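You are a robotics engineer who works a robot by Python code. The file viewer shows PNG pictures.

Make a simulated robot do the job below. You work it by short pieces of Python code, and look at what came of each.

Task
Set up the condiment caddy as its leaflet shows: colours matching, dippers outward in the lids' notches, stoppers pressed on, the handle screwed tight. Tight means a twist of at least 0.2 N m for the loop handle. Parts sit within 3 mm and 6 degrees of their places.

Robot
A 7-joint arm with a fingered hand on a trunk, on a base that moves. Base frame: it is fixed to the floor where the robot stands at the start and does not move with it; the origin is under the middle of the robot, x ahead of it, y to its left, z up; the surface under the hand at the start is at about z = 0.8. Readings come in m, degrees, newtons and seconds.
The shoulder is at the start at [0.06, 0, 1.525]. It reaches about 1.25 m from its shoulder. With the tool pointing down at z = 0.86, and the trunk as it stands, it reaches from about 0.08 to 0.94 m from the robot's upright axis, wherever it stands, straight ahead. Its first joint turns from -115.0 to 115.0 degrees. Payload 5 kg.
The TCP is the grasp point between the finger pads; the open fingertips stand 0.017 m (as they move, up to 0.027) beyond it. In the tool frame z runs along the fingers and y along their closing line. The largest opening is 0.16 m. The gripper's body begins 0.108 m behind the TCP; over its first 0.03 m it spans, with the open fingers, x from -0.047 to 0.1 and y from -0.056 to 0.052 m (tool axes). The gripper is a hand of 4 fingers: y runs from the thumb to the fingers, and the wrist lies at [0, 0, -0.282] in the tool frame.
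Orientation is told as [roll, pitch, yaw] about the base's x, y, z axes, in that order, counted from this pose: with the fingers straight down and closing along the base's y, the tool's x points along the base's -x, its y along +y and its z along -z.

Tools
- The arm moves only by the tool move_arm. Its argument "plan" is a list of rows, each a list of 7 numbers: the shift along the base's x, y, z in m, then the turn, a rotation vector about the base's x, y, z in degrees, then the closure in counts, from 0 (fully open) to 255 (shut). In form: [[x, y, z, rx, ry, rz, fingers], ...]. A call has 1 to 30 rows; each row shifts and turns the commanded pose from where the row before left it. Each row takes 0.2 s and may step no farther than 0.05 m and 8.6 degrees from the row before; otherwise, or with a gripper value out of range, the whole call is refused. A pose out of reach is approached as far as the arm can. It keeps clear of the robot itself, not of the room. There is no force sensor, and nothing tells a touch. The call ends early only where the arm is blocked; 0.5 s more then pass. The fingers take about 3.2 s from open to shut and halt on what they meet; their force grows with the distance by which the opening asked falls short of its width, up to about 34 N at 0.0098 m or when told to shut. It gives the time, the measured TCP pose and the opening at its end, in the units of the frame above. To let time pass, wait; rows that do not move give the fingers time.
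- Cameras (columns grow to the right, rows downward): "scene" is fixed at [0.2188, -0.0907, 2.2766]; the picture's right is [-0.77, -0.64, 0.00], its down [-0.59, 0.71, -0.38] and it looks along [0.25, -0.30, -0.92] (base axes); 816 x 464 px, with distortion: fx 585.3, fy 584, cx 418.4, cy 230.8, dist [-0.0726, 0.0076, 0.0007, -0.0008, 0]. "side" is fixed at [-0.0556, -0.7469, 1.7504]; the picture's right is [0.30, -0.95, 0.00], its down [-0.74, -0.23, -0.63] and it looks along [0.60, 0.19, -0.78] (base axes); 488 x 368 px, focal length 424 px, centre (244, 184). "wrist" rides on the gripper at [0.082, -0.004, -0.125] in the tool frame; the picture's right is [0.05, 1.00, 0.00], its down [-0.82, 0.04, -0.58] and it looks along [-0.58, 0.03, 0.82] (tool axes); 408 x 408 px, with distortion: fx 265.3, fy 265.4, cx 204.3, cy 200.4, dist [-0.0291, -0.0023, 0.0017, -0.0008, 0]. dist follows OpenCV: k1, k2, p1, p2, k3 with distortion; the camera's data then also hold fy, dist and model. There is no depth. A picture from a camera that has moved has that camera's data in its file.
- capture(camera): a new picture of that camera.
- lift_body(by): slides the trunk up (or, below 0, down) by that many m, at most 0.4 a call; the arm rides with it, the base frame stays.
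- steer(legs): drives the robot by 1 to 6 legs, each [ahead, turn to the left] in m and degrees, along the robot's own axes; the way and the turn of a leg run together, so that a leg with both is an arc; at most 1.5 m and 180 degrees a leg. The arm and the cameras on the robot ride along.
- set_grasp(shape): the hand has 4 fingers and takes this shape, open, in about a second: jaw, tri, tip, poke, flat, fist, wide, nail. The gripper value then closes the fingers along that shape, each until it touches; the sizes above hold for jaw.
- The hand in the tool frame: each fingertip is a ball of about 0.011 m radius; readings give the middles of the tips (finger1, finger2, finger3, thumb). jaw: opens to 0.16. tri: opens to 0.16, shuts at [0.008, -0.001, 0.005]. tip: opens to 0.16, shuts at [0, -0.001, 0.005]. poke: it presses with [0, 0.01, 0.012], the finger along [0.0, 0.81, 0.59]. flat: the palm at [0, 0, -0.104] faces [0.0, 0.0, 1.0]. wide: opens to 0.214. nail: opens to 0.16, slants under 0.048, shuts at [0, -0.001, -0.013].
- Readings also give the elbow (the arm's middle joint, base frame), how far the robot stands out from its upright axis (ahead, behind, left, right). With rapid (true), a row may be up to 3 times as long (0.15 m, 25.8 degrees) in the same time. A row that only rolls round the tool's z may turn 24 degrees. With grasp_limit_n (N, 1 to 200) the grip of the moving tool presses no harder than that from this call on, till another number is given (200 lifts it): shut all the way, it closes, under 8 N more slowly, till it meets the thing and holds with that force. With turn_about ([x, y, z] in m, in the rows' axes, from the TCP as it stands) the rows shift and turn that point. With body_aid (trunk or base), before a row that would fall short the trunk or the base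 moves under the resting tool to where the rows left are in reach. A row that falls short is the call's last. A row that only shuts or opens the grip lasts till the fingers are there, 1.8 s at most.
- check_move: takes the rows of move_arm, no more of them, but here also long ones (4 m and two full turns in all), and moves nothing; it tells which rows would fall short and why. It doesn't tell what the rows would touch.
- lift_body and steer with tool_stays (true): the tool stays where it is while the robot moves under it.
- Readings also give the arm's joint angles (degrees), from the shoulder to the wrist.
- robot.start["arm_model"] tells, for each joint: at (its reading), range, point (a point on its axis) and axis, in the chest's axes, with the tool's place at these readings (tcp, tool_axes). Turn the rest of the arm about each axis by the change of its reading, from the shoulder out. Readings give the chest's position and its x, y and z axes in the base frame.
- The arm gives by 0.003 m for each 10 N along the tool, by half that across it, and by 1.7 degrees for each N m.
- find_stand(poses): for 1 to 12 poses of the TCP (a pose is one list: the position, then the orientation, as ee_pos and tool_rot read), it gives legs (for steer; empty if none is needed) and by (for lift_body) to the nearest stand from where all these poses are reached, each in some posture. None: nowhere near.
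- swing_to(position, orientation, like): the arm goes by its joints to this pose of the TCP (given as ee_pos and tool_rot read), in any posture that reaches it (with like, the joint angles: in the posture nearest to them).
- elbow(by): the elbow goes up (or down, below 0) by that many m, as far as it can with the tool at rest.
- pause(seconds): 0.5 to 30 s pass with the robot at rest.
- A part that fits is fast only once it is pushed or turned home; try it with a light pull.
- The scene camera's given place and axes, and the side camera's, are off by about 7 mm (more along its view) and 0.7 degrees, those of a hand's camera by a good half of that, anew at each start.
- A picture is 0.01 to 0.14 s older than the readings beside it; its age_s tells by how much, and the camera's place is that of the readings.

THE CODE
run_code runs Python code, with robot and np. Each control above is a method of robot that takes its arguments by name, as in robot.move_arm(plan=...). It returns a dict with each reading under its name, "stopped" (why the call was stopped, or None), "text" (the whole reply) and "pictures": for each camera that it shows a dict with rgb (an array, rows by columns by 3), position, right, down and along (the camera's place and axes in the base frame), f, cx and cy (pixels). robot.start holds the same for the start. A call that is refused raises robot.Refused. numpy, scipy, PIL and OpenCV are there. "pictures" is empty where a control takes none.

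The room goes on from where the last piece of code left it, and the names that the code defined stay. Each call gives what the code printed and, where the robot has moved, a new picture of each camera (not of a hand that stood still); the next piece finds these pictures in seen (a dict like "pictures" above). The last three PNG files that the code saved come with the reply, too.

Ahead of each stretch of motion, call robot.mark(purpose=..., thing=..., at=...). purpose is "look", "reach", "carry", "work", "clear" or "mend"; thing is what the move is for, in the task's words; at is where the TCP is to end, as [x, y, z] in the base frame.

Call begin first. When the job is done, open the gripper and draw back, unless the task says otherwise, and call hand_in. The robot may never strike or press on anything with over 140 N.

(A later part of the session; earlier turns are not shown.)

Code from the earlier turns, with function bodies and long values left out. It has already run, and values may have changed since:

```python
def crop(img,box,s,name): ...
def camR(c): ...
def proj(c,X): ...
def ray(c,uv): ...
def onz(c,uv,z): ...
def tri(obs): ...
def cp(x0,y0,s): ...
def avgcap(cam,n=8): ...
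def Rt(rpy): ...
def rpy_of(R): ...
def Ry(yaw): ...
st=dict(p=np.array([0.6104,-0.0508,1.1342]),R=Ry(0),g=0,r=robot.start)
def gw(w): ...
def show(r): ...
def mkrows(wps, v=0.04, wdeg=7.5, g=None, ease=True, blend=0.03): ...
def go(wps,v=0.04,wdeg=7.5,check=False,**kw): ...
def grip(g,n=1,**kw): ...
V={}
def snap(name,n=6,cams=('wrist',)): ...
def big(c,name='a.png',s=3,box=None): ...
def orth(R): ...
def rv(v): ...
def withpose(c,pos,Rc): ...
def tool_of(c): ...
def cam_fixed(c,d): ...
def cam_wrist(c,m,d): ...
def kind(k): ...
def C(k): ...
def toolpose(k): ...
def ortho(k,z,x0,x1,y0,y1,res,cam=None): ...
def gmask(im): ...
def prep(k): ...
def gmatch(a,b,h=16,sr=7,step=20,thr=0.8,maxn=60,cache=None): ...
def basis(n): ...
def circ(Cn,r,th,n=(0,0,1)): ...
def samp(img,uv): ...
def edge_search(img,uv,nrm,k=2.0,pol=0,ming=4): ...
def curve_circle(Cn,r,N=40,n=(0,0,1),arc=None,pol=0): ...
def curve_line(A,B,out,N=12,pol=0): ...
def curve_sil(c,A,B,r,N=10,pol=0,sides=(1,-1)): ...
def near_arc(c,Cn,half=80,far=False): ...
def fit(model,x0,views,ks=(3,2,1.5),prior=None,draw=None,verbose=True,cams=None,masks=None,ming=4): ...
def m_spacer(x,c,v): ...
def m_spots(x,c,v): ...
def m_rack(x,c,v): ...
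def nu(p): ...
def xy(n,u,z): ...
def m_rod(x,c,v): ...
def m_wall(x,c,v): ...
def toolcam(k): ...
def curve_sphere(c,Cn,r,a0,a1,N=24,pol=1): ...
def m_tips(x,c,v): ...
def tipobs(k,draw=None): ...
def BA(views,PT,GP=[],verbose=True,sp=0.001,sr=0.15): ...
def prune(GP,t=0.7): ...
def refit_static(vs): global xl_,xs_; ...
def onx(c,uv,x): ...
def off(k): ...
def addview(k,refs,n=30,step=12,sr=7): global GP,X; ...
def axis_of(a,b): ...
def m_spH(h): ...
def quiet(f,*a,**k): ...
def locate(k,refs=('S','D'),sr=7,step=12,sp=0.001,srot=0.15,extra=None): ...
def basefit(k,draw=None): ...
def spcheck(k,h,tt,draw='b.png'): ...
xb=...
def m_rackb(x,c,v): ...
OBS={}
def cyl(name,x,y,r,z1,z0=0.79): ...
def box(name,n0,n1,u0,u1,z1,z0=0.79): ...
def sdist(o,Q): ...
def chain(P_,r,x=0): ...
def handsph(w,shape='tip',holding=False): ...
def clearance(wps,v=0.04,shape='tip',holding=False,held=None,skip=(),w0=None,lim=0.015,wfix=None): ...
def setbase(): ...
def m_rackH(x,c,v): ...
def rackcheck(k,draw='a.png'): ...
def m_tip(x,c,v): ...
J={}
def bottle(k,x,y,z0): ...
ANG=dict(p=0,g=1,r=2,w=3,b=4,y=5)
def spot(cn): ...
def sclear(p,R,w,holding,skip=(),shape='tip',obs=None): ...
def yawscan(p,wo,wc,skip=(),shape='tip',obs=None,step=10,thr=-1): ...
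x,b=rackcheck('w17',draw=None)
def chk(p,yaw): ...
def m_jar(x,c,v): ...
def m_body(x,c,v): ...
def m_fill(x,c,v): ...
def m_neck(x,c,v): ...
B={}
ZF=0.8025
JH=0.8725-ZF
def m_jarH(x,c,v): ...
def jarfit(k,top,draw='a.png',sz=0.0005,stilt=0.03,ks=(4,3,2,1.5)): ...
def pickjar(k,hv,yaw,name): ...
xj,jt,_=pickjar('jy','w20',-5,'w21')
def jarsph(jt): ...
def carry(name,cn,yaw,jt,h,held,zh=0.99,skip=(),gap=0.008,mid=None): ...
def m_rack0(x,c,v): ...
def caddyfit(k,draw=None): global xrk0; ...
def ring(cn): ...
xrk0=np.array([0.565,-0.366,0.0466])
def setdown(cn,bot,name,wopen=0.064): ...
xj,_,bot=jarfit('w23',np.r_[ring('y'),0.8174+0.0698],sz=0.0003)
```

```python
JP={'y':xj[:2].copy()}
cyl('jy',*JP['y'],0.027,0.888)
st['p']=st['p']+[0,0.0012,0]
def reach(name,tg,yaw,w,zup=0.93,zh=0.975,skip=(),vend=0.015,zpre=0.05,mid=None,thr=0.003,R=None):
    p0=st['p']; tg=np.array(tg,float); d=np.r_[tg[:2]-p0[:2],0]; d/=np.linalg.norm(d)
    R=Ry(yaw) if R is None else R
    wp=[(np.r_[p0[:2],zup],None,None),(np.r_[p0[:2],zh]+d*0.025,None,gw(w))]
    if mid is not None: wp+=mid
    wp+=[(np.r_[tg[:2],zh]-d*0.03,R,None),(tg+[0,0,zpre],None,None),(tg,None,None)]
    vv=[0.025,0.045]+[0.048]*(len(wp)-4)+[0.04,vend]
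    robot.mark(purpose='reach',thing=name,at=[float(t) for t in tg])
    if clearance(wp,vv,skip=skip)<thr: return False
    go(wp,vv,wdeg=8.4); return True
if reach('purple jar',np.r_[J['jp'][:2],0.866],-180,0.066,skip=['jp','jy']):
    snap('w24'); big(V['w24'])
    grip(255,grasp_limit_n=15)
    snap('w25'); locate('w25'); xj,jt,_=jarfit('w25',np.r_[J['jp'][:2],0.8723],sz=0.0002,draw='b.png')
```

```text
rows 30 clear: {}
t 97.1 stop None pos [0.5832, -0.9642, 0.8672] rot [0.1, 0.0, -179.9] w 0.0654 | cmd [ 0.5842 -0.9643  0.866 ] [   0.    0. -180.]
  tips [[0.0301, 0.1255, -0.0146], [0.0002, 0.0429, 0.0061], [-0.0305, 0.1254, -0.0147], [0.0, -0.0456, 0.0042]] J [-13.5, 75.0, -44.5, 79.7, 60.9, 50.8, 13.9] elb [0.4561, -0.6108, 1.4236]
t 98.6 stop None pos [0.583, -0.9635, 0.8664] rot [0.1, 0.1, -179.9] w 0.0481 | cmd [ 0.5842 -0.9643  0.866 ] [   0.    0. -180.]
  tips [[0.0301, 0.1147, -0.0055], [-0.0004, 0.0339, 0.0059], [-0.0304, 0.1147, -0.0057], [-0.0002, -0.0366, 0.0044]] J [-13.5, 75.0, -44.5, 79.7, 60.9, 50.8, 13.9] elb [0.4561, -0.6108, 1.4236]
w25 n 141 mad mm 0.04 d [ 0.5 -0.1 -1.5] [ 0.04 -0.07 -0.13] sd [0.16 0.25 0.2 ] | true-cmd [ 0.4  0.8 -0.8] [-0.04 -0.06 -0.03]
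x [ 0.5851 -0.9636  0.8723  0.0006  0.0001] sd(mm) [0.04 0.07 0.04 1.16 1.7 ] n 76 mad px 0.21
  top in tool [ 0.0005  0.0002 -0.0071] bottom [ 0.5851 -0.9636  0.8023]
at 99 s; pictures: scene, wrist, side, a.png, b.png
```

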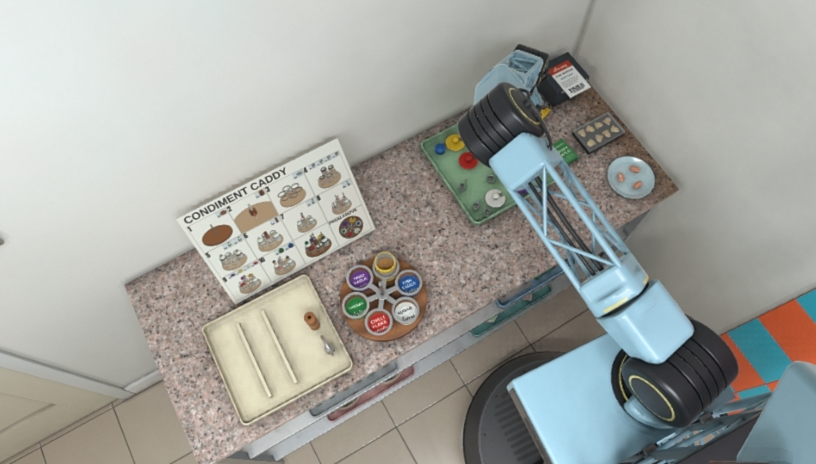

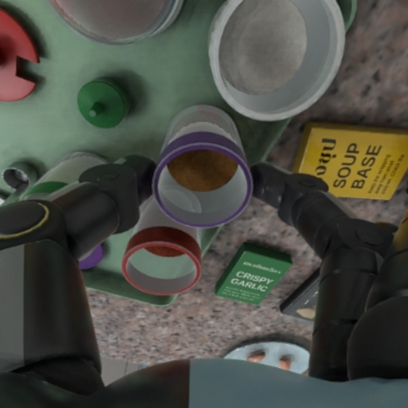

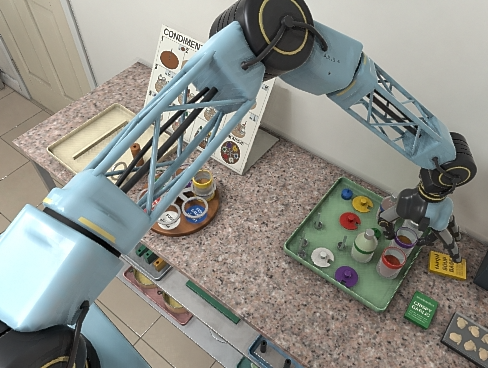

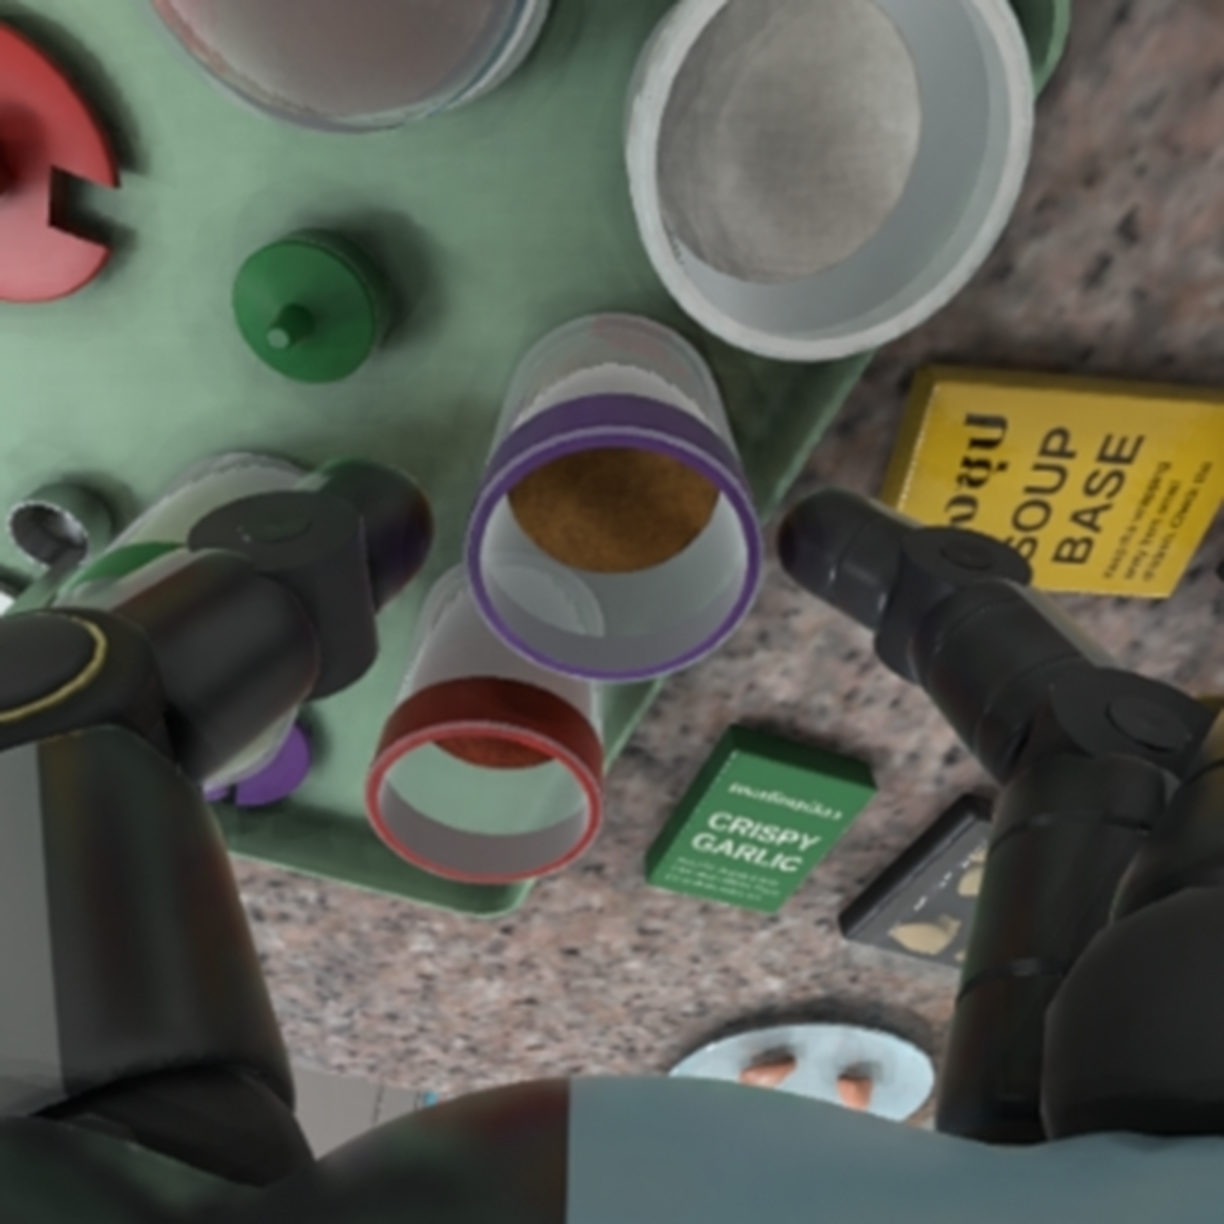

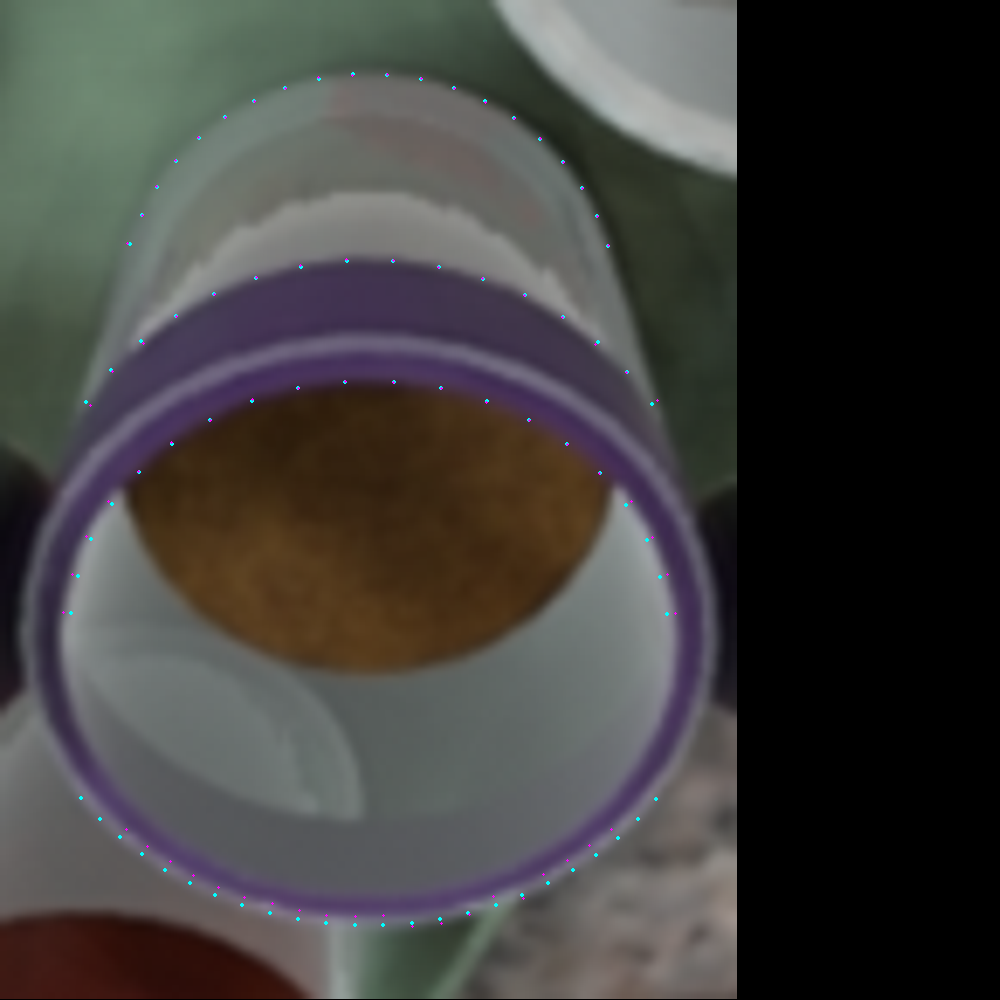

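```python
def hoverjar(k,cn,jt):
    snap(k); locate(k); p,R=toolpose(k); xj,jt2,bot=jarfit(k,p+R@jt); caddyfit(k,'b.png'); print('bottom-ring',(bot[:2]-ring(cn))*1000,'ring-spot',(ring(cn)-spot(cn))*1000); return bot
if carry('purple jar','p',-140,jt,JH,jarsph(jt),zh=0.995,skip=['jp']):
    bot=hoverjar('w26','p',jt)
```

```text
rows 20 clear: {'gR': (5.0, 0, [-0.01, 0.019, 0.057]), 'jy': (14.9, 18, [-0.018, 0.011, 0.057]), 'rack': (8.0, 19, [0.021, 0.0, 0.057])}
t 103.6 stop None pos [0.6369, -0.3653, 0.9188] rot [0.0, 0.1, -139.8] w 0.0473 | cmd [ 0.6372 -0.3633  0.9203] [   0.    0. -140.]
  tips [[0.0295, 0.0964, 0.0038], [-0.0004, 0.0339, 0.0059], [-0.0303, 0.0989, 0.0034], [-0.0002, -0.0366, 0.0044]] J [-63.7, 59.9, -37.5, 102.5, 57.3, 38.8, 15.5] elb [0.3611, -0.2219, 1.5453]
w26 n 160 mad mm 0.04 d [-0.2  0.9 -0. ] [-0.02 -0.02 -0.04] sd [0.1  0.1  0.14] | true-cmd [-1.2 -0.6 -1.6] [ 0.04 -0.15  0.06]
x [ 0.6372 -0.3638  0.9258  0.0082 -0.0083] sd(mm) [0.07 0.07 0.1  1.52 1.57] n 77 mad px 0.3
  top in tool [ 0.001   0.0007 -0.0071] bottom [ 0.6367 -0.3632  0.8558]
x [ 0.5653 -0.3656  0.047 ] sd(mm) [0.04 0.04 0.65] n 151 mad px 0.2
bottom-ring [-1.4854 -1.0422] ring-spot [0.4351 0.995 ]
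at 104 s; pictures: scene, wrist, side, a.png, b.png
```

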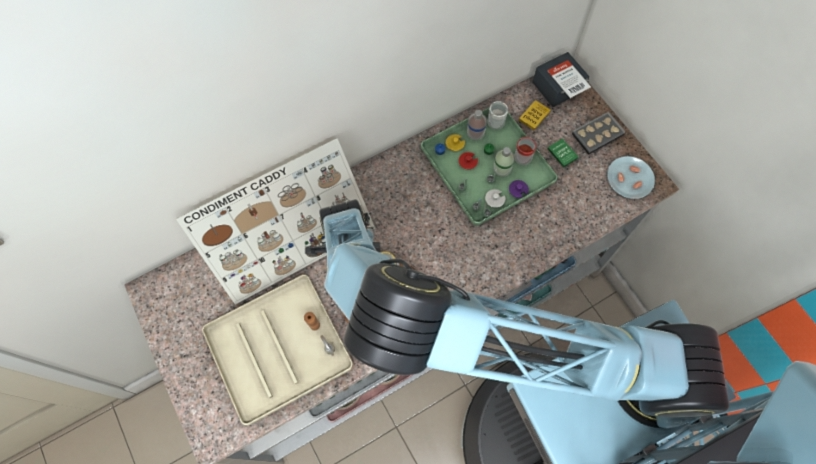

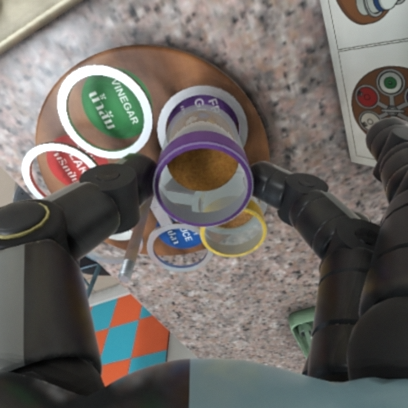

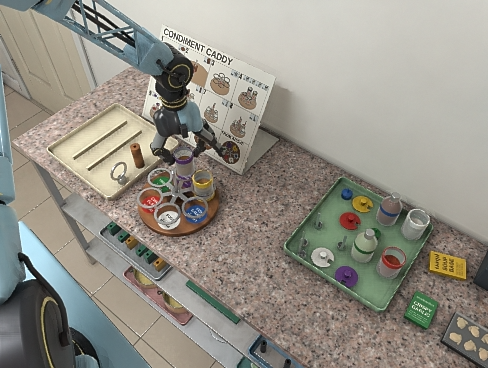

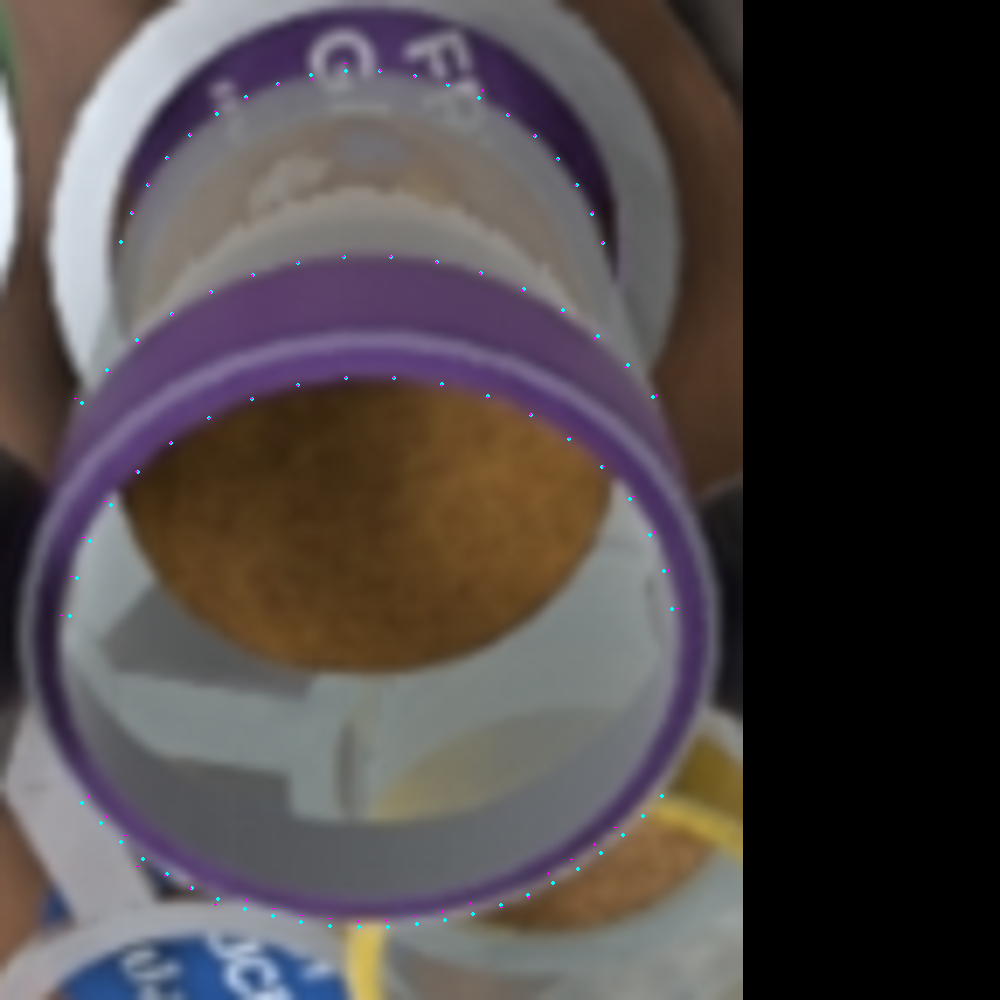

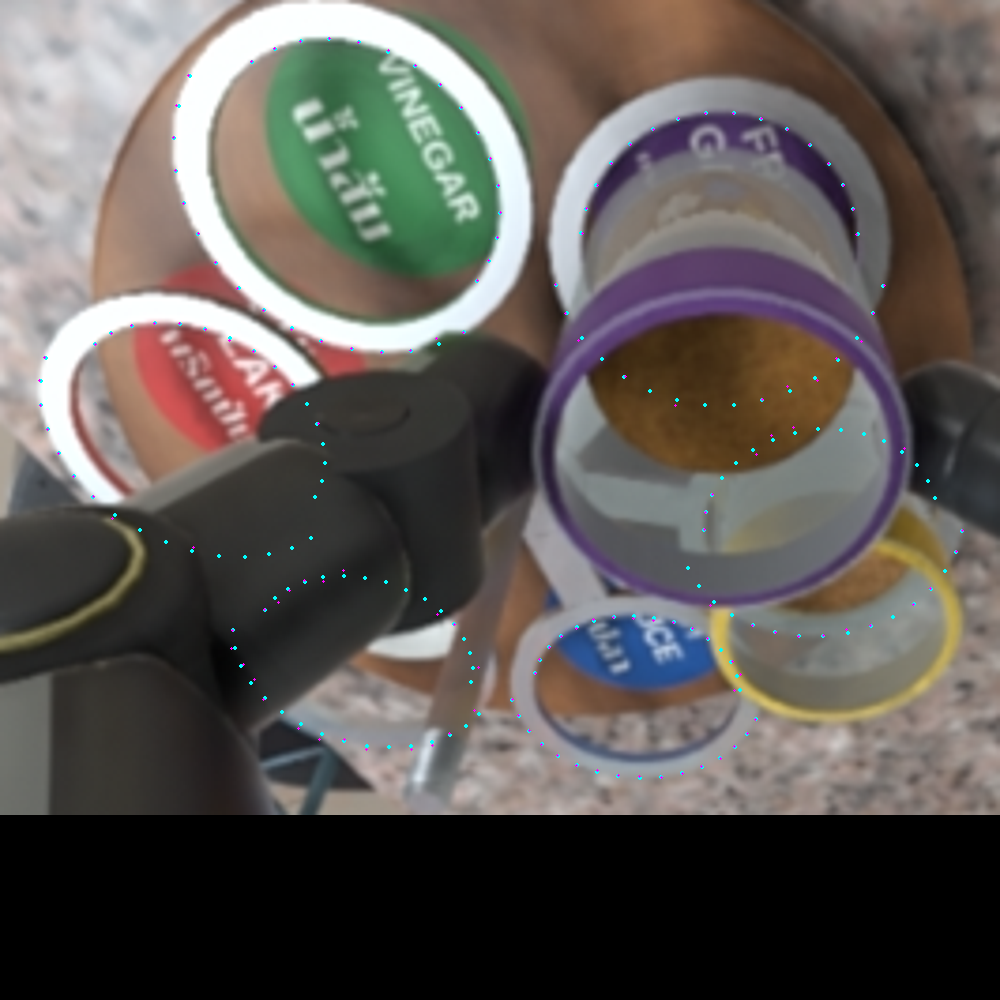

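```python
setdown('p',bot,'purple jar')
def m_rim(x,c,v): return m_jarH([*x[:3],0,0],c,v)[:3]
def placed(k,cn):
    snap(k); locate(k); caddyfit(k); x=fit(m_rim,[*ring(cn),0.8872],[k],ks=(4,3,2,1.5),ming=2,prior=lambda x:[(x[2]-0.8872)/0.0001]); JP[cn]=x[:2].copy(); print('top-spot',(x[:2]-spot(cn))*1000); cyl('j'+cn,*JP[cn],0.027,0.888)
placed('w27','p')
for k in ['jw','jr']:
    J[k]=fit(m_rim,[*J[k][:2],0.8723],['w20','w25','S','D'],ks=(3,2,1.5),ming=2,prior=lambda x:[(x[2]-0.8723)/0.0001]); cyl(k,*J[k][:2],0.027,0.874)
O=dict(OBS); del O['rack']
for order in (['jw','jr'],):
  for k in order:
    print(k,'pick'); yawscan([*J[k][:2],0.866],0.066,0.052,[k],obs=O,thr=0.005,step=5)
    O.pop(k); s=spot(k[1]); print(k,'place'); yawscan([*s,0.881],0.064,0.052,obs=O,thr=0.008,step=5); O[k]=('cyl',*s,0.027,0.79,0.888)
```

```text
t 105.8 stop None pos [0.6382, -0.3623, 0.8817] rot [0.0, 0.1, -139.8] w 0.0473 | cmd [ 0.6386 -0.3626  0.8821] [   0.    0. -140.]
  tips [[0.0295, 0.0964, 0.0038], [-0.0004, 0.0339, 0.0059], [-0.0303, 0.0989, 0.0034], [-0.0002, -0.0366, 0.0044]] J [-62.6, 63.2, -35.7, 100.7, 59.6, 37.2, 14.4] elb [0.3759, -0.2237, 1.5167]
t 107.5 stop None pos [0.6384, -0.362, 0.8814] rot [0.0, 0.1, -139.8] w 0.0639 | cmd [ 0.6386 -0.3626  0.8821] [   0.    0. -140.]
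  tips [[0.0307, 0.1221, -0.0125], [0.0, 0.042, 0.0054], [-0.0297, 0.1243, -0.0139], [-0.0001, -0.0445, 0.0038]] J [-62.6, 63.2, -35.7, 100.7, 59.5, 37.2, 14.4] elb [0.3759, -0.2237, 1.5167]
w27 n 160 mad mm 0.05 d [1.2 0.8 0.1] [-0.01 -0.08 -0.04] sd [0.1  0.1  0.14] | true-cmd [ 0.3  1.7 -1.1] [ 0.05 -0.14  0.05]
x [ 0.5654 -0.3656  0.0483] sd(mm) [0.04 0.04 0.6 ] n 135 mad px 0.21
x [ 0.6392 -0.3602  0.8872] sd(mm) [0.06 0.06 0.09] n 47 mad px 0.22
top-spot [1.4871 3.0168]
x [ 0.6504 -0.9897  0.8723] sd(mm) [0.05 0.04 0.07] n 193 mad px 0.27
x [ 0.5193 -0.9393  0.8722] sd(mm) [0.05 0.07 0.05] n 227 mad px 0.29
jw pick
-260:7 -255:15 -250:13 -245:9
jw place
-240:9 -235:15 -230:20 -225:25 -220:31 -215:35 -210:40 -205:44 -200:47 -195:45 -190:44 -185:43 -180:43 -175:42 -170:33 -165:25 -160:17 -155:10 -40:10 -35:16 -30:22 -25:27 -20:32 -15:37 -10:42 -5:47 0:47 5:47 10:47 15:47 20:47 25:47 30:44 35:40 40:35 45:30 50:25 55:20 60:15 65:9
jr pick
-290:29 -285:29 -280:29 -275:29 -270:28 -265:24 -260:21 -255:17 -250:13 -245:9 -240:5 -160:7 -155:12 -150:16 -145:19 -140:23 -135:26 -130:28 -125:30 -120:28 -115:18 -110:10 -85:10 -80:6 25:10 30:15 35:21 40:24 45:24 50:24 55:26 60:29 65:30
jr place
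-290:20 -285:25 -280:30 -275:31 -270:27 -265:21 -260:15 -255:9 -75:12 -70:8 60:9 65:15
at 108 s; pictures: scene, wrist, side
```

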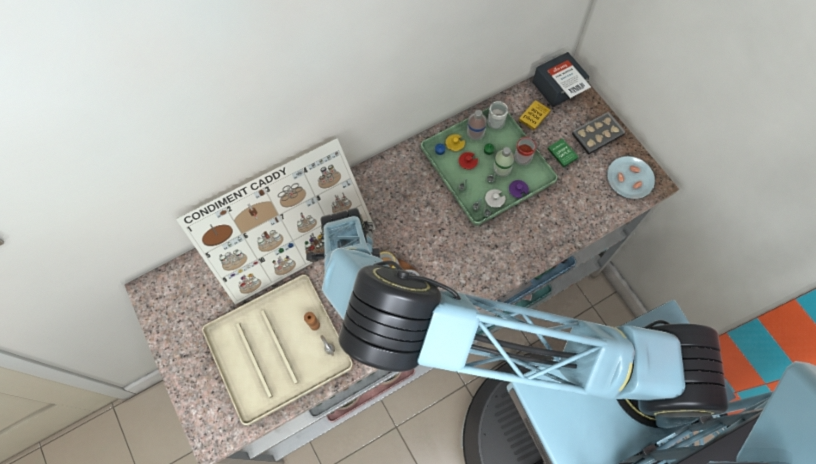

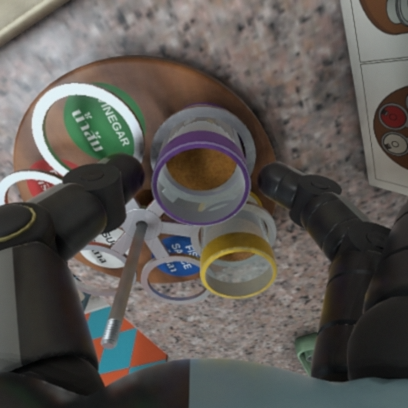

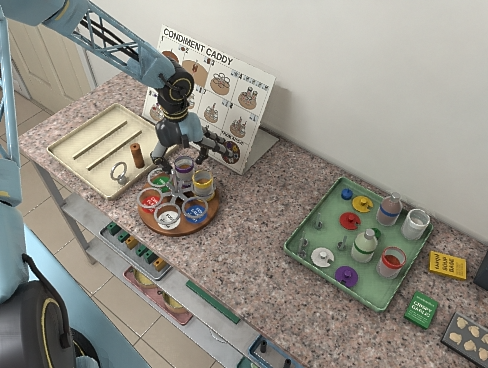

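```python
snap('w27',cams=('side',))
for ks_ in (['w22'],['w23'],['w26'],['w27'],['w18_side','w18_scene'],['w27_side']):
    x=fit(m_spots,xb,ks_,ks=(2,1.5,1),prior=lambda x:[(x[2]-xb[2])/1e-5,(x[3]-xb[3])/1e-5,(x[5]-xb[5])/1e-5],draw='a.png' if ks_==['w27'] else None)
def m_rodu(x,c,v): return curve_sil(c,[x[0],x[1],0.86],[x[0],x[1],0.92],0.004,16)
fit(m_rodu,xb[:2],['w22','w23','w27','w26','w17'],ks=(3,2,1.5),ming=2,draw='b.png')
def m_baserim(x,c,v): return [curve_circle([x[0],x[1],0.8174],x[2],80,arc=near_arc(c,[x[0],x[1],0.8174],180))]
fit(m_baserim,[*xb[:2],0.11],['w22','w23','w27','w26'],ks=(4,2,1.5),ming=2)
x=fit(m_rim,[*JP['p'],0.8872],['w27'],ks=(3,2,1.5),ming=2,prior=lambda x:[(x[2]-0.8872)/0.0001],draw='c.png')
```

```text
x [ 0.5648 -0.3662  0.8174  0.073   0.0441  0.0295] sd(mm) [0.06 0.06 0.01 0.01 0.85 0.01] n 68 mad px 0.23
x [ 0.5649 -0.3663  0.8174  0.073   0.0435  0.0295] sd(mm) [0.05 0.06 0.01 0.01 0.8  0.01] n 67 mad px 0.2
x [ 0.5648 -0.3663  0.8174  0.073   0.0427  0.0295] sd(mm) [0.07 0.07 0.01 0.01 0.97 0.01] n 81 mad px 0.25
x [ 0.5648 -0.3664  0.8174  0.073   0.0447  0.0295] sd(mm) [0.06 0.06 0.01 0.01 0.79 0.01] n 92 mad px 0.21
x [ 0.5653 -0.3666  0.8174  0.073   0.0342  0.0295] sd(mm) [0.11 0.11 0.01 0.01 1.52 0.01] n 290 mad px 0.27
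x [ 0.5651 -0.3665  0.8174  0.073   0.0375  0.0295] sd(mm) [0.15 0.17 0.01 0.01 2.27 0.01] n 154 mad px 0.29
x [ 0.5645 -0.3665] sd(mm) [0.04 0.02] n 153 mad px 0.29
x [ 0.5655 -0.367   0.111 ] sd(mm) [0.07 0.05 0.04] n 175 mad px 0.52
x [ 0.6392 -0.3602  0.8872] sd(mm) [0.06 0.06 0.09] n 47 mad px 0.24
at 108 s; pictures: a.png, b.png, c.png
```

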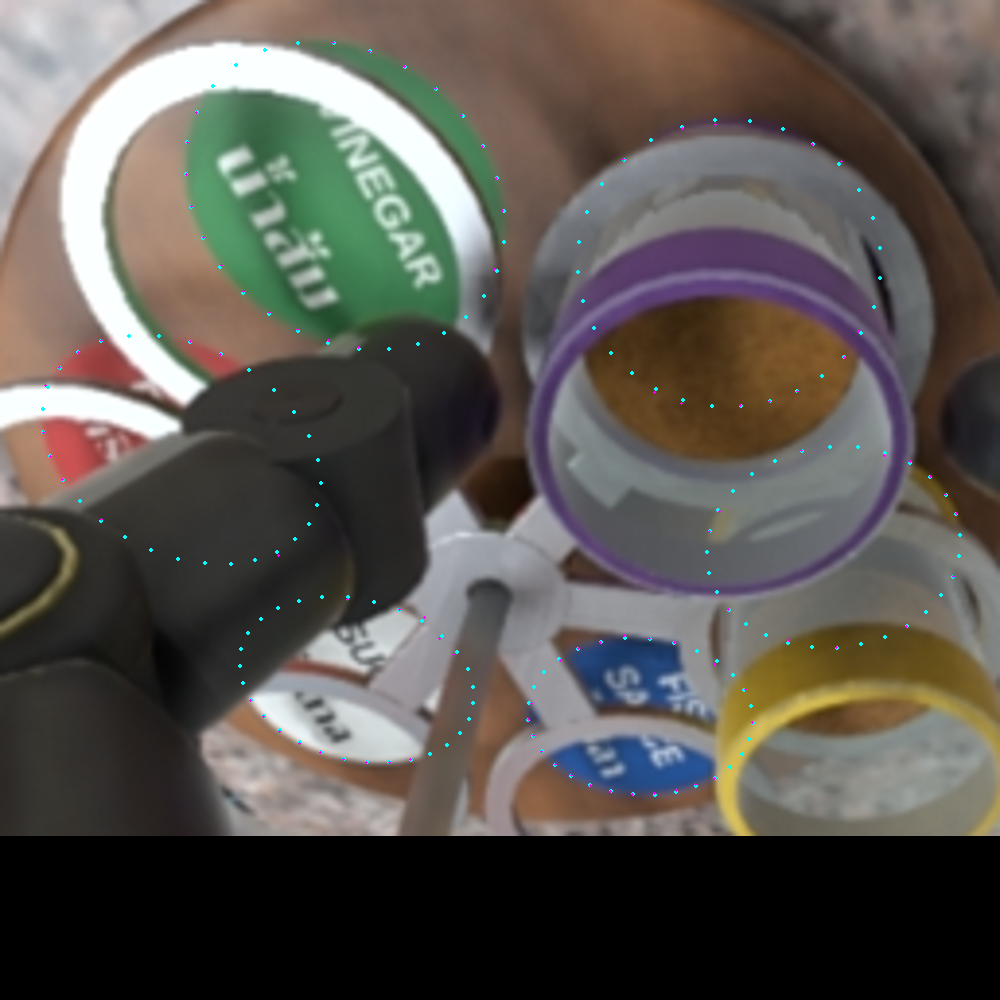

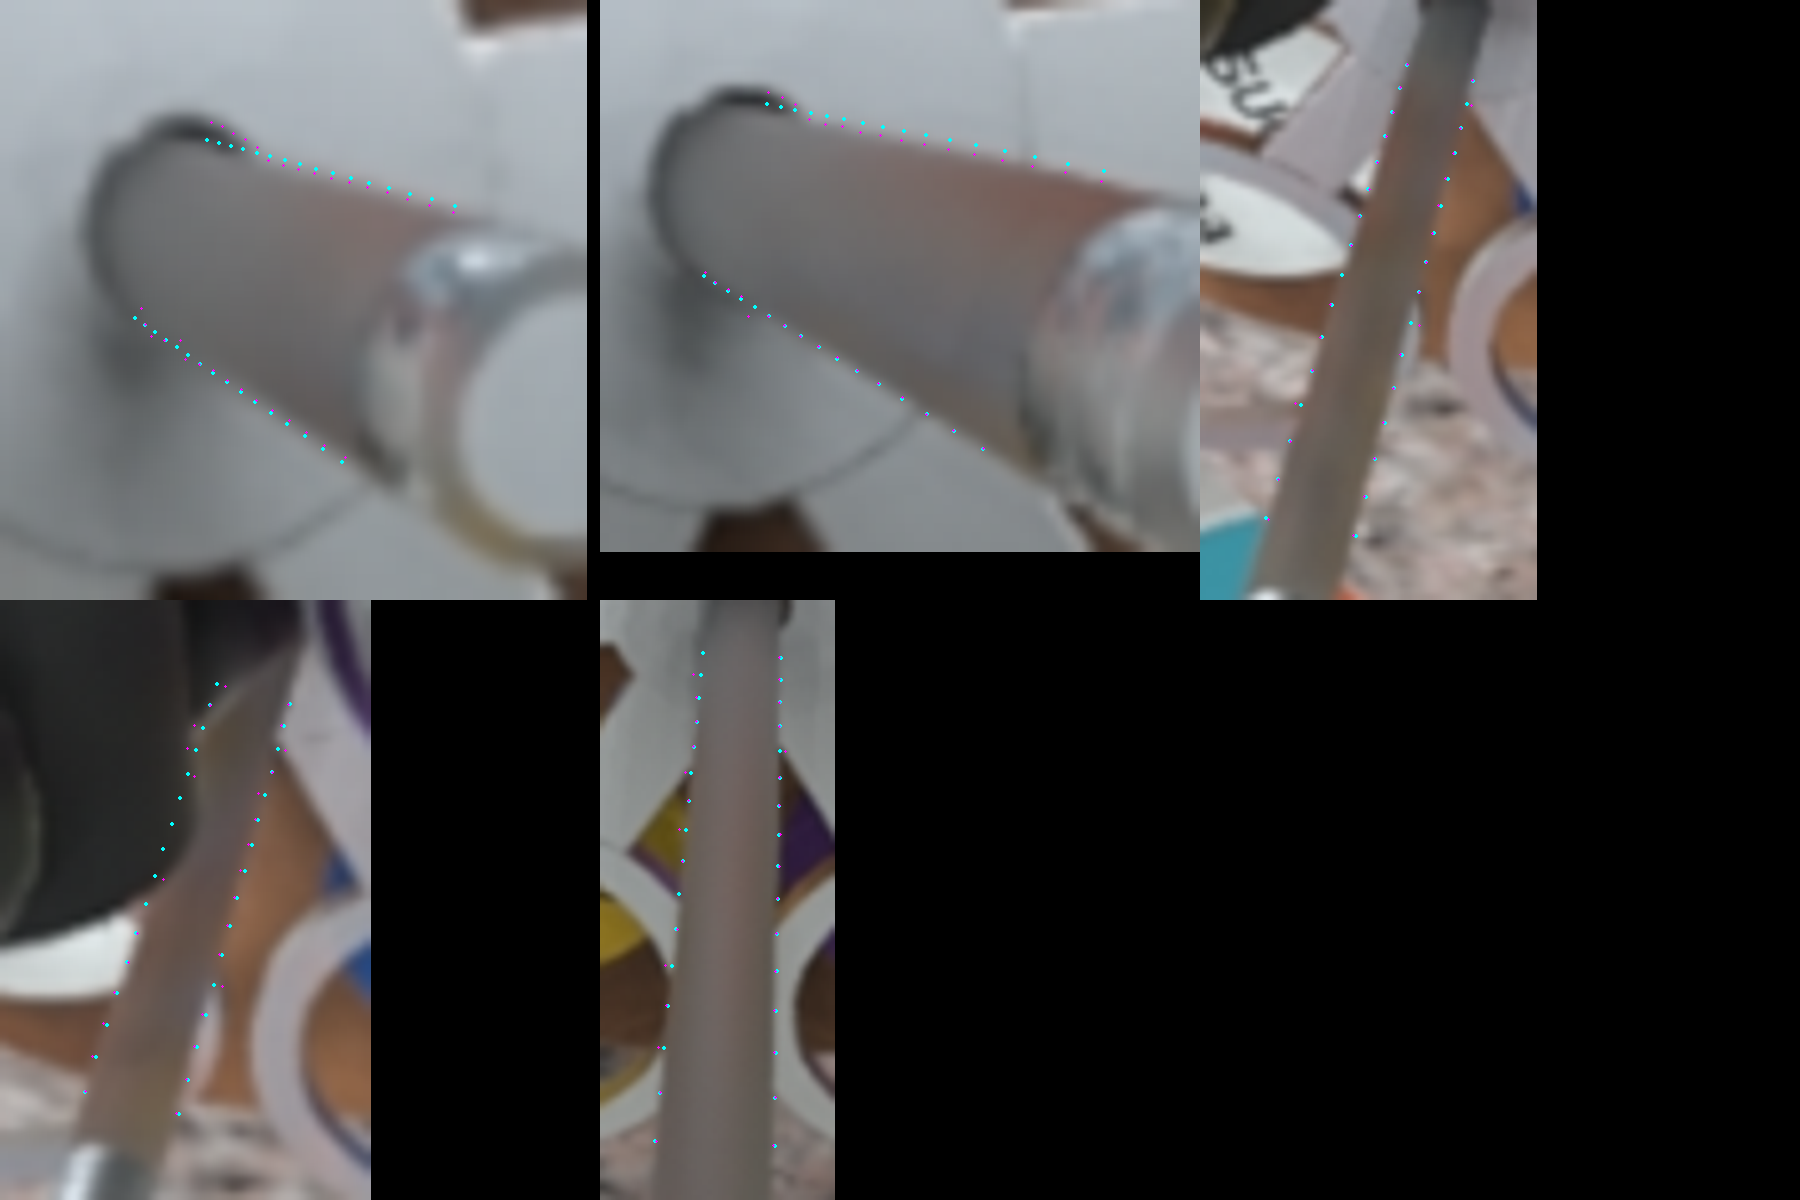

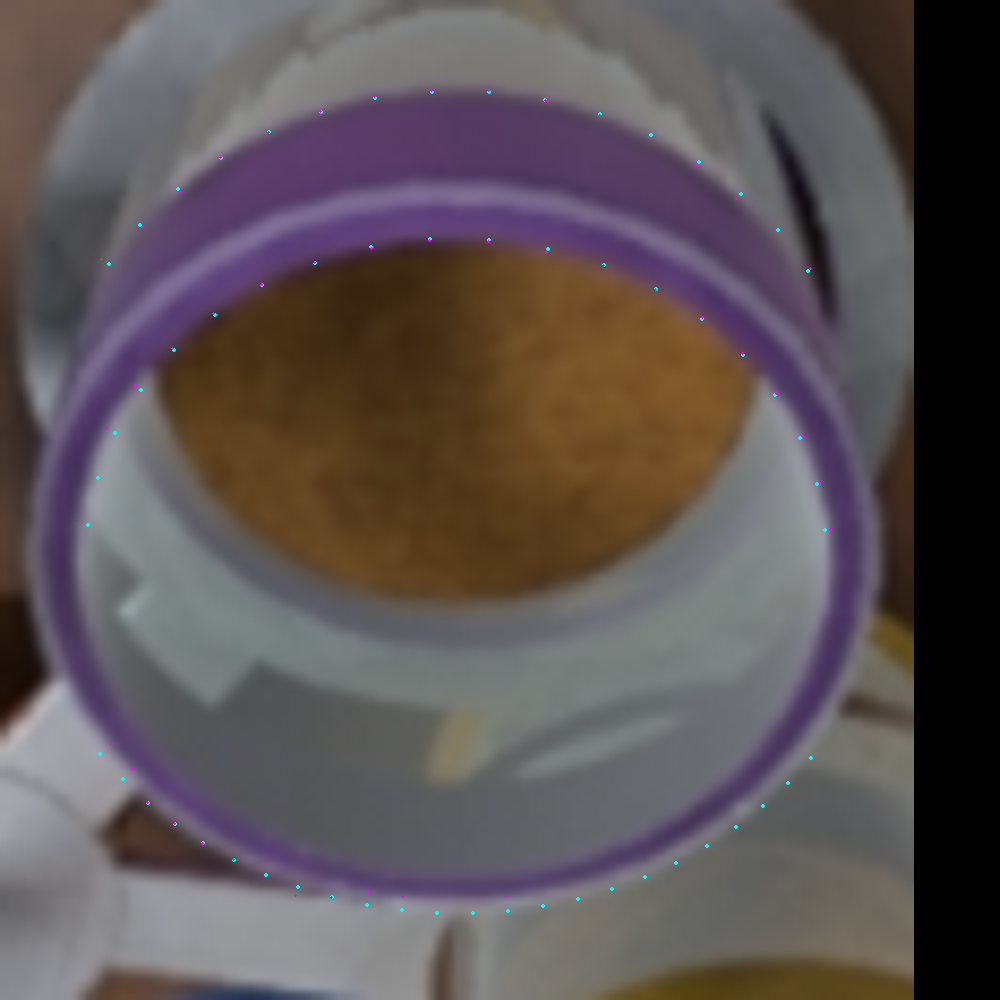

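```python
xb[:2]=[0.5648,-0.3663]; xb[4]=0.0435
robot.mark(purpose='mend',thing='purple jar',at=[0.6375,-0.365,0.882])
grip(255,grasp_limit_n=15)
t=(ring('p')+spot('p'))/2; d=t-JP['p']
go([(st['p']+np.r_[d*0.8,0.0008],None,None)],v=0.002)
def heldtop(k,cn,z=0.8872):
    snap(k); locate(k); caddyfit(k); p,R=toolpose(k); top=p+R@jt
    x=fit(m_rim,top,[k],ks=(4,3,2,1.5),ming=2,prior=lambda x:[(x[2]-max(z,top[2]))/0.0001]); print('top z',top[2].round(4),'top-spot',(x[:2]-spot(cn))*1000,'top-ring',(x[:2]-ring(cn))*1000); return x
x=heldtop('w28','p')
```

```text
t 109.0 stop None pos [0.639, -0.3615, 0.8822] rot [0.0, 0.1, -139.8] w 0.0476 | cmd [ 0.6386 -0.3626  0.8821] [   0.    0. -140.]
  tips [[0.0299, 0.1094, -0.0025], [-0.0002, 0.0334, 0.0063], [-0.0292, 0.1119, -0.0048], [-0.0004, -0.0365, 0.0033]] J [-62.6, 63.2, -35.6, 100.7, 59.6, 37.2, 14.4] elb [0.3759, -0.2237, 1.5167]
t 109.9 stop None pos [0.6375, -0.3633, 0.8824] rot [0.0, 0.1, -139.8] w 0.0472 | cmd [ 0.6376 -0.3645  0.8829] [   0.    0. -140.]
  tips [[0.0306, 0.1027, 0.0018], [-0.0002, 0.0334, 0.0063], [-0.0294, 0.0982, 0.0025], [-0.0004, -0.0365, 0.0033]] J [-62.4, 63.0, -35.6, 101.0, 59.6, 37.0, 14.1] elb [0.3766, -0.2215, 1.521]
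w28 n 160 mad mm 0.04 d [-1.  -0.3  0.1] [-0.02 -0.01 -0.01] sd [0.1  0.1  0.14] | true-cmd [-0.3  1.5 -1.3] [ 0.07 -0.17  0.08]
x [ 0.5653 -0.3656  0.0488] sd(mm) [0.04 0.05 0.61] n 127 mad px 0.24
x [ 0.6378 -0.3622  0.8886] sd(mm) [0.06 0.06 0.09] n 48 mad px 0.28
top z 0.8886 top-spot [0.067  0.9581] top-ring [-0.2735 -0.1663]
at 110 s; pictures: scene, wrist, side
```

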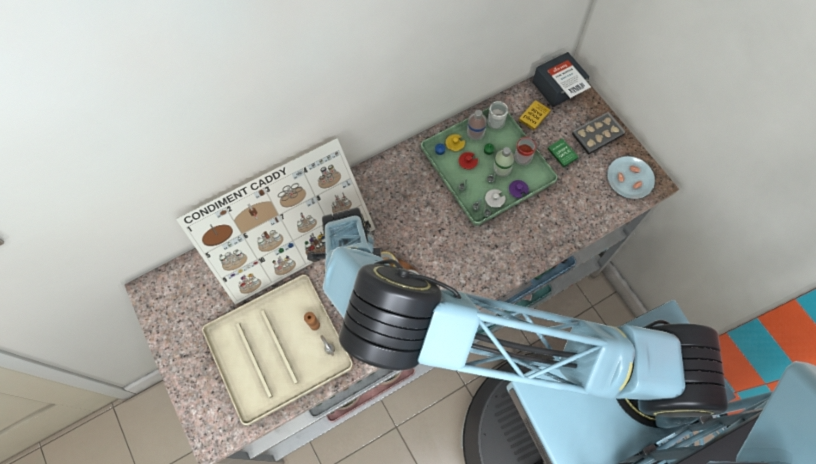

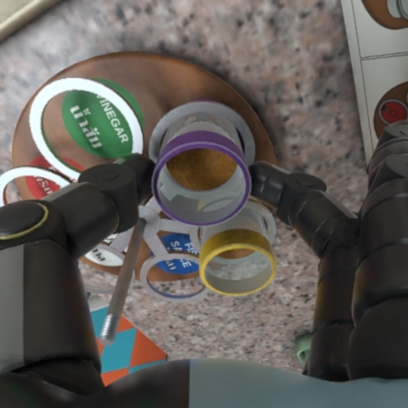

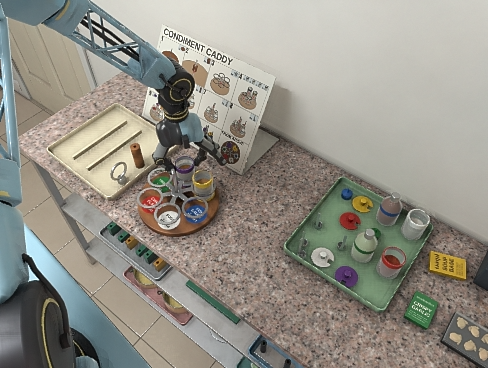

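```python
robot.mark(purpose='clear',thing='purple jar',at=[0.638,-0.364,0.975])
go([(st['p']+[0,0,-0.0007],None,None)]); grip(gw(0.064))
placed('w29','p')
def grabjar(k,name):
    grip(255,grasp_limit_n=15)
    snap(name); locate(name); return jarfit(name,np.r_[J[k][:2],0.8723],sz=0.0002,draw='b.png')
if reach('white jar',np.r_[J['jw'][:2],0.867],-253,0.065,skip=['jw','jp']):
    xj,jt,_=grabjar('jw','w30')
```

```text
t 110.2 stop None pos [0.6375, -0.3633, 0.8824] rot [0.0, 0.1, -139.8] w 0.0472 | cmd [ 0.6376 -0.3645  0.8822] [   0.    0. -140.]
  tips [[0.0306, 0.1027, 0.0018], [-0.0002, 0.0334, 0.0063], [-0.0292, 0.0973, 0.0035], [-0.0004, -0.0365, 0.0033]] J [-62.4, 63.0, -35.6, 101.0, 59.6, 37.0, 14.1] elb [0.3766, -0.2215, 1.521]
t 111.9 stop None pos [0.6374, -0.3634, 0.8828] rot [0.0, 0.1, -139.8] w 0.0641 | cmd [ 0.6376 -0.3645  0.8822] [   0.    0. -140.]
  tips [[0.0304, 0.1173, -0.0092], [-0.0006, 0.042, 0.0064], [-0.0299, 0.122, -0.0123], [-0.0006, -0.0453, 0.0039]] J [-62.4, 63.0, -35.6, 101.0, 59.6, 37.0, 14.1] elb [0.3766, -0.2215, 1.521]
w29 n 160 mad mm 0.04 d [-1.  -0.3  0.1] [-0.02 -0.   -0.02] sd [0.09 0.1  0.13] | true-cmd [-0.4  1.4 -0.2] [ 0.06 -0.17  0.06]
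x [ 0.5653 -0.3656  0.0496] sd(mm) [0.04 0.04 0.58] n 135 mad px 0.2
x [ 0.6379 -0.3612  0.8871] sd(mm) [0.09 0.08 0.09] n 37 mad px 0.31
top-spot [0.156  1.8975]
rows 27 clear: {}
t 117.3 stop None pos [0.6509, -0.9889, 0.8691] rot [0.0, -0.1, 107.0] w 0.0641 | cmd [ 0.6504 -0.9897  0.867 ] [  0.   0. 107.]
  tips [[0.0299, 0.1255, -0.015], [-0.0006, 0.042, 0.0064], [-0.0301, 0.1249, -0.0144], [-0.0006, -0.0453, 0.0039]] J [-14.3, 85.3, -56.4, 63.6, 69.1, 62.9, 93.6] elb [0.468, -0.6155, 1.3477]
t 118.8 stop None pos [0.6507, -0.9887, 0.8689] rot [0.0, -0.1, 107.0] w 0.0472 | cmd [ 0.6504 -0.9897  0.867 ] [  0.   0. 107.]
  tips [[0.0295, 0.114, -0.0058], [-0.0003, 0.0327, 0.0065], [-0.0301, 0.1147, -0.0059], [0.0003, -0.0362, 0.0038]] J [-14.3, 85.3, -56.4, 63.7, 69.1, 62.8, 93.6] elb [0.468, -0.6155, 1.3477]
w30 n 44 mad mm 0.04 d [0.6 0.2 0.2] [ 0.03 -0.04 -0.  ] sd [0.56 0.66 0.59] | true-cmd [1.8 1.1 0.8] [ 0.1  -0.06 -0.12]
x [ 0.6526 -0.989   0.8723 -0.0037 -0.0021] sd(mm) [0.06 0.05 0.04 1.52 1.2 ] n 78 mad px 0.14
  top in tool [ 0.0004 -0.0003 -0.0045] bottom [ 0.6529 -0.9888  0.8023]
at 119 s; pictures: scene, wrist, side, b.png
```

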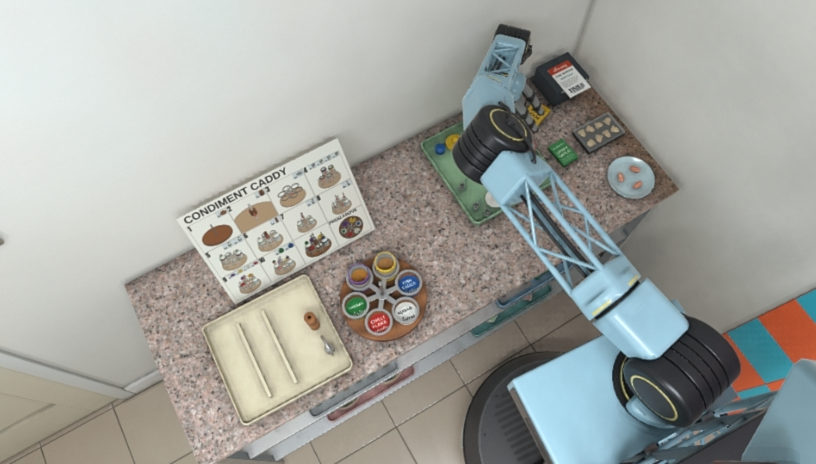

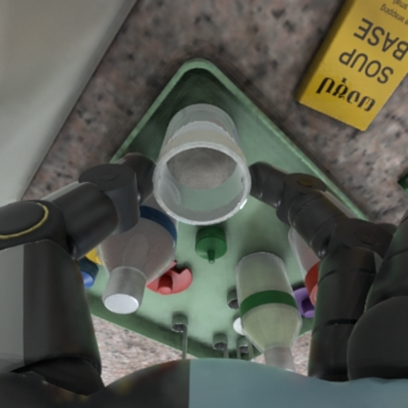

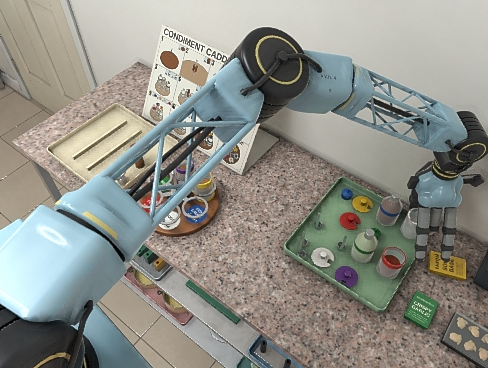

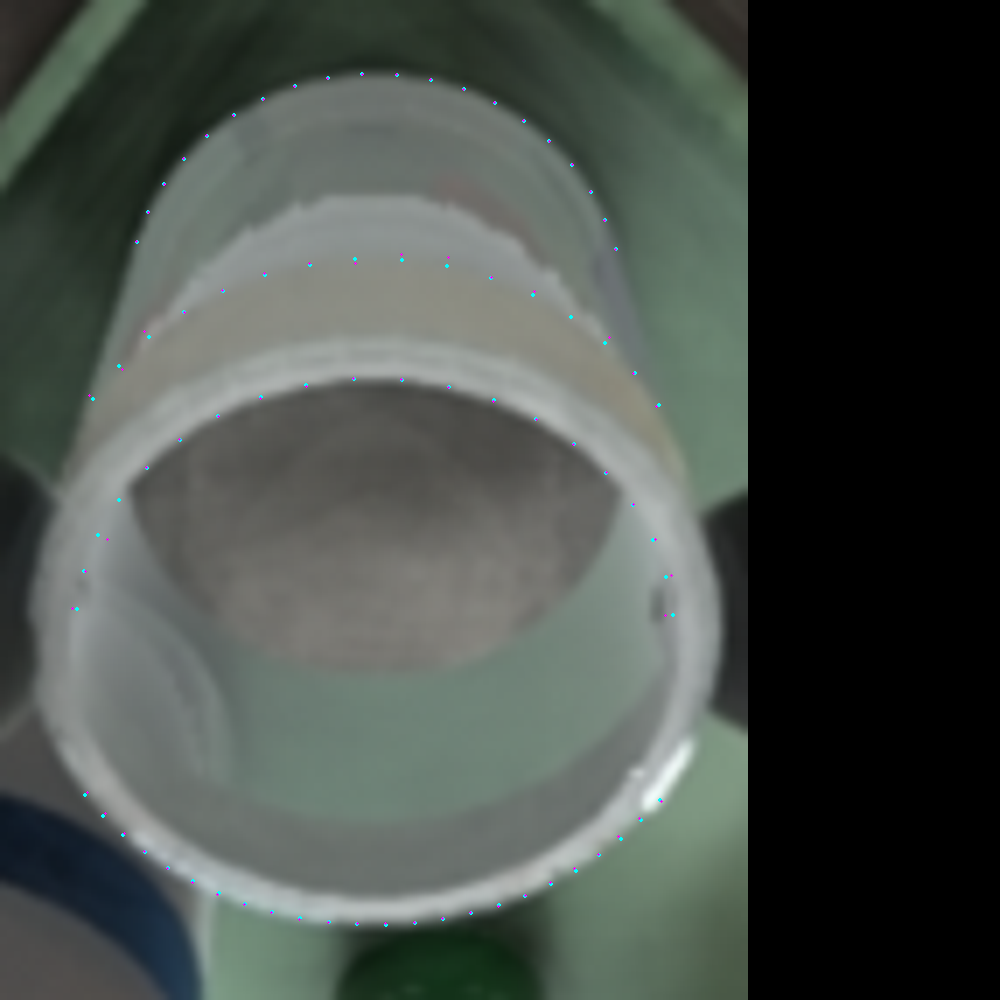

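```python
def carry(name,s,ztop,yaw,jt,held,zend,zh=0.995,skip=(),mid=None,zv=0.05,R=None,thr=0.002,wdeg=8.4):
    R=Ry(yaw) if R is None else R
    tg=np.r_[s,ztop]-R@jt
    p0=st['p']; d=np.r_[tg[:2]-p0[:2],0]; d/=np.linalg.norm(d)
    wp=[(np.r_[p0[:2],zh-0.02],None,None),(np.r_[p0[:2],zh]+d*0.03,None,None)]
    if mid is not None: wp+=mid
    wp+=[(np.r_[tg[:2],max(zh,tg[2]+zv+0.015)]-d*0.025,R,None),(np.r_[tg[:2],tg[2]+zv],None,None),(tg,None,None)]
    vv=[0.035,0.04]+[0.048]*(len(wp)-4)+[0.04,0.018]
    robot.mark(purpose='carry',thing=name,at=[float(tg[0]),float(tg[1]),float(zend)])
    if clearance(wp,vv,holding='both',held=held,skip=list(skip)+['gfloor','table','trayfloor'])<thr: return False
    go(wp,vv,wdeg=wdeg); return True
mt=lambda cn:(ring(cn)+spot(cn))/2
if carry('white jar',mt('w'),0.8494+0.005+JH,-210,jt,jarsph(jt),0.883,skip=['jw']):
    bot=hoverjar('w31','w',jt)
```

```text
rows 23 clear: {'gR': (3.4, 0, [0.019, 0.01, 0.06]), 'rack': (5.0, 22, [0.021, -0.0, 0.06])}
t 123.9 stop None pos [0.4921, -0.3669, 0.9224] rot [0.1, -0.1, 150.0] w 0.0471 | cmd [ 0.4917 -0.3695  0.9199] [  0.   0. 150.]
  tips [[0.03, 0.0965, 0.0043], [-0.0003, 0.0327, 0.0065], [-0.0297, 0.0943, 0.004], [0.0003, -0.0362, 0.0038]] J [-76.9, 58.0, -45.6, 123.8, 79.5, 38.0, 65.1] elb [0.292, -0.1551, 1.562]
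w31 n 64 mad mm 0.04 d [ 0.6  0.5 -0.3] [-0.02  0.   -0.08] sd [0.35 0.31 0.42] | true-cmd [-0.1  2.4  1.2] [-0.03  0.18 -0.14]
x [ 0.4923 -0.3672  0.9256 -0.0154  0.0078] sd(mm) [0.06 0.06 0.09 2.34 2.15] n 75 mad px 0.28
  top in tool [ 0.0008 -0.0003 -0.0046] bottom [ 0.4934 -0.3677  0.8556]
x [ 0.5653 -0.3659  0.0466] sd(mm) [0.04 0.04 0.61] n 95 mad px 0.14
bottom-ring [0.9726 1.5756] ring-spot [0.5855 0.1556]
at 124 s; pictures: scene, wrist, side, a.png, b.png
```

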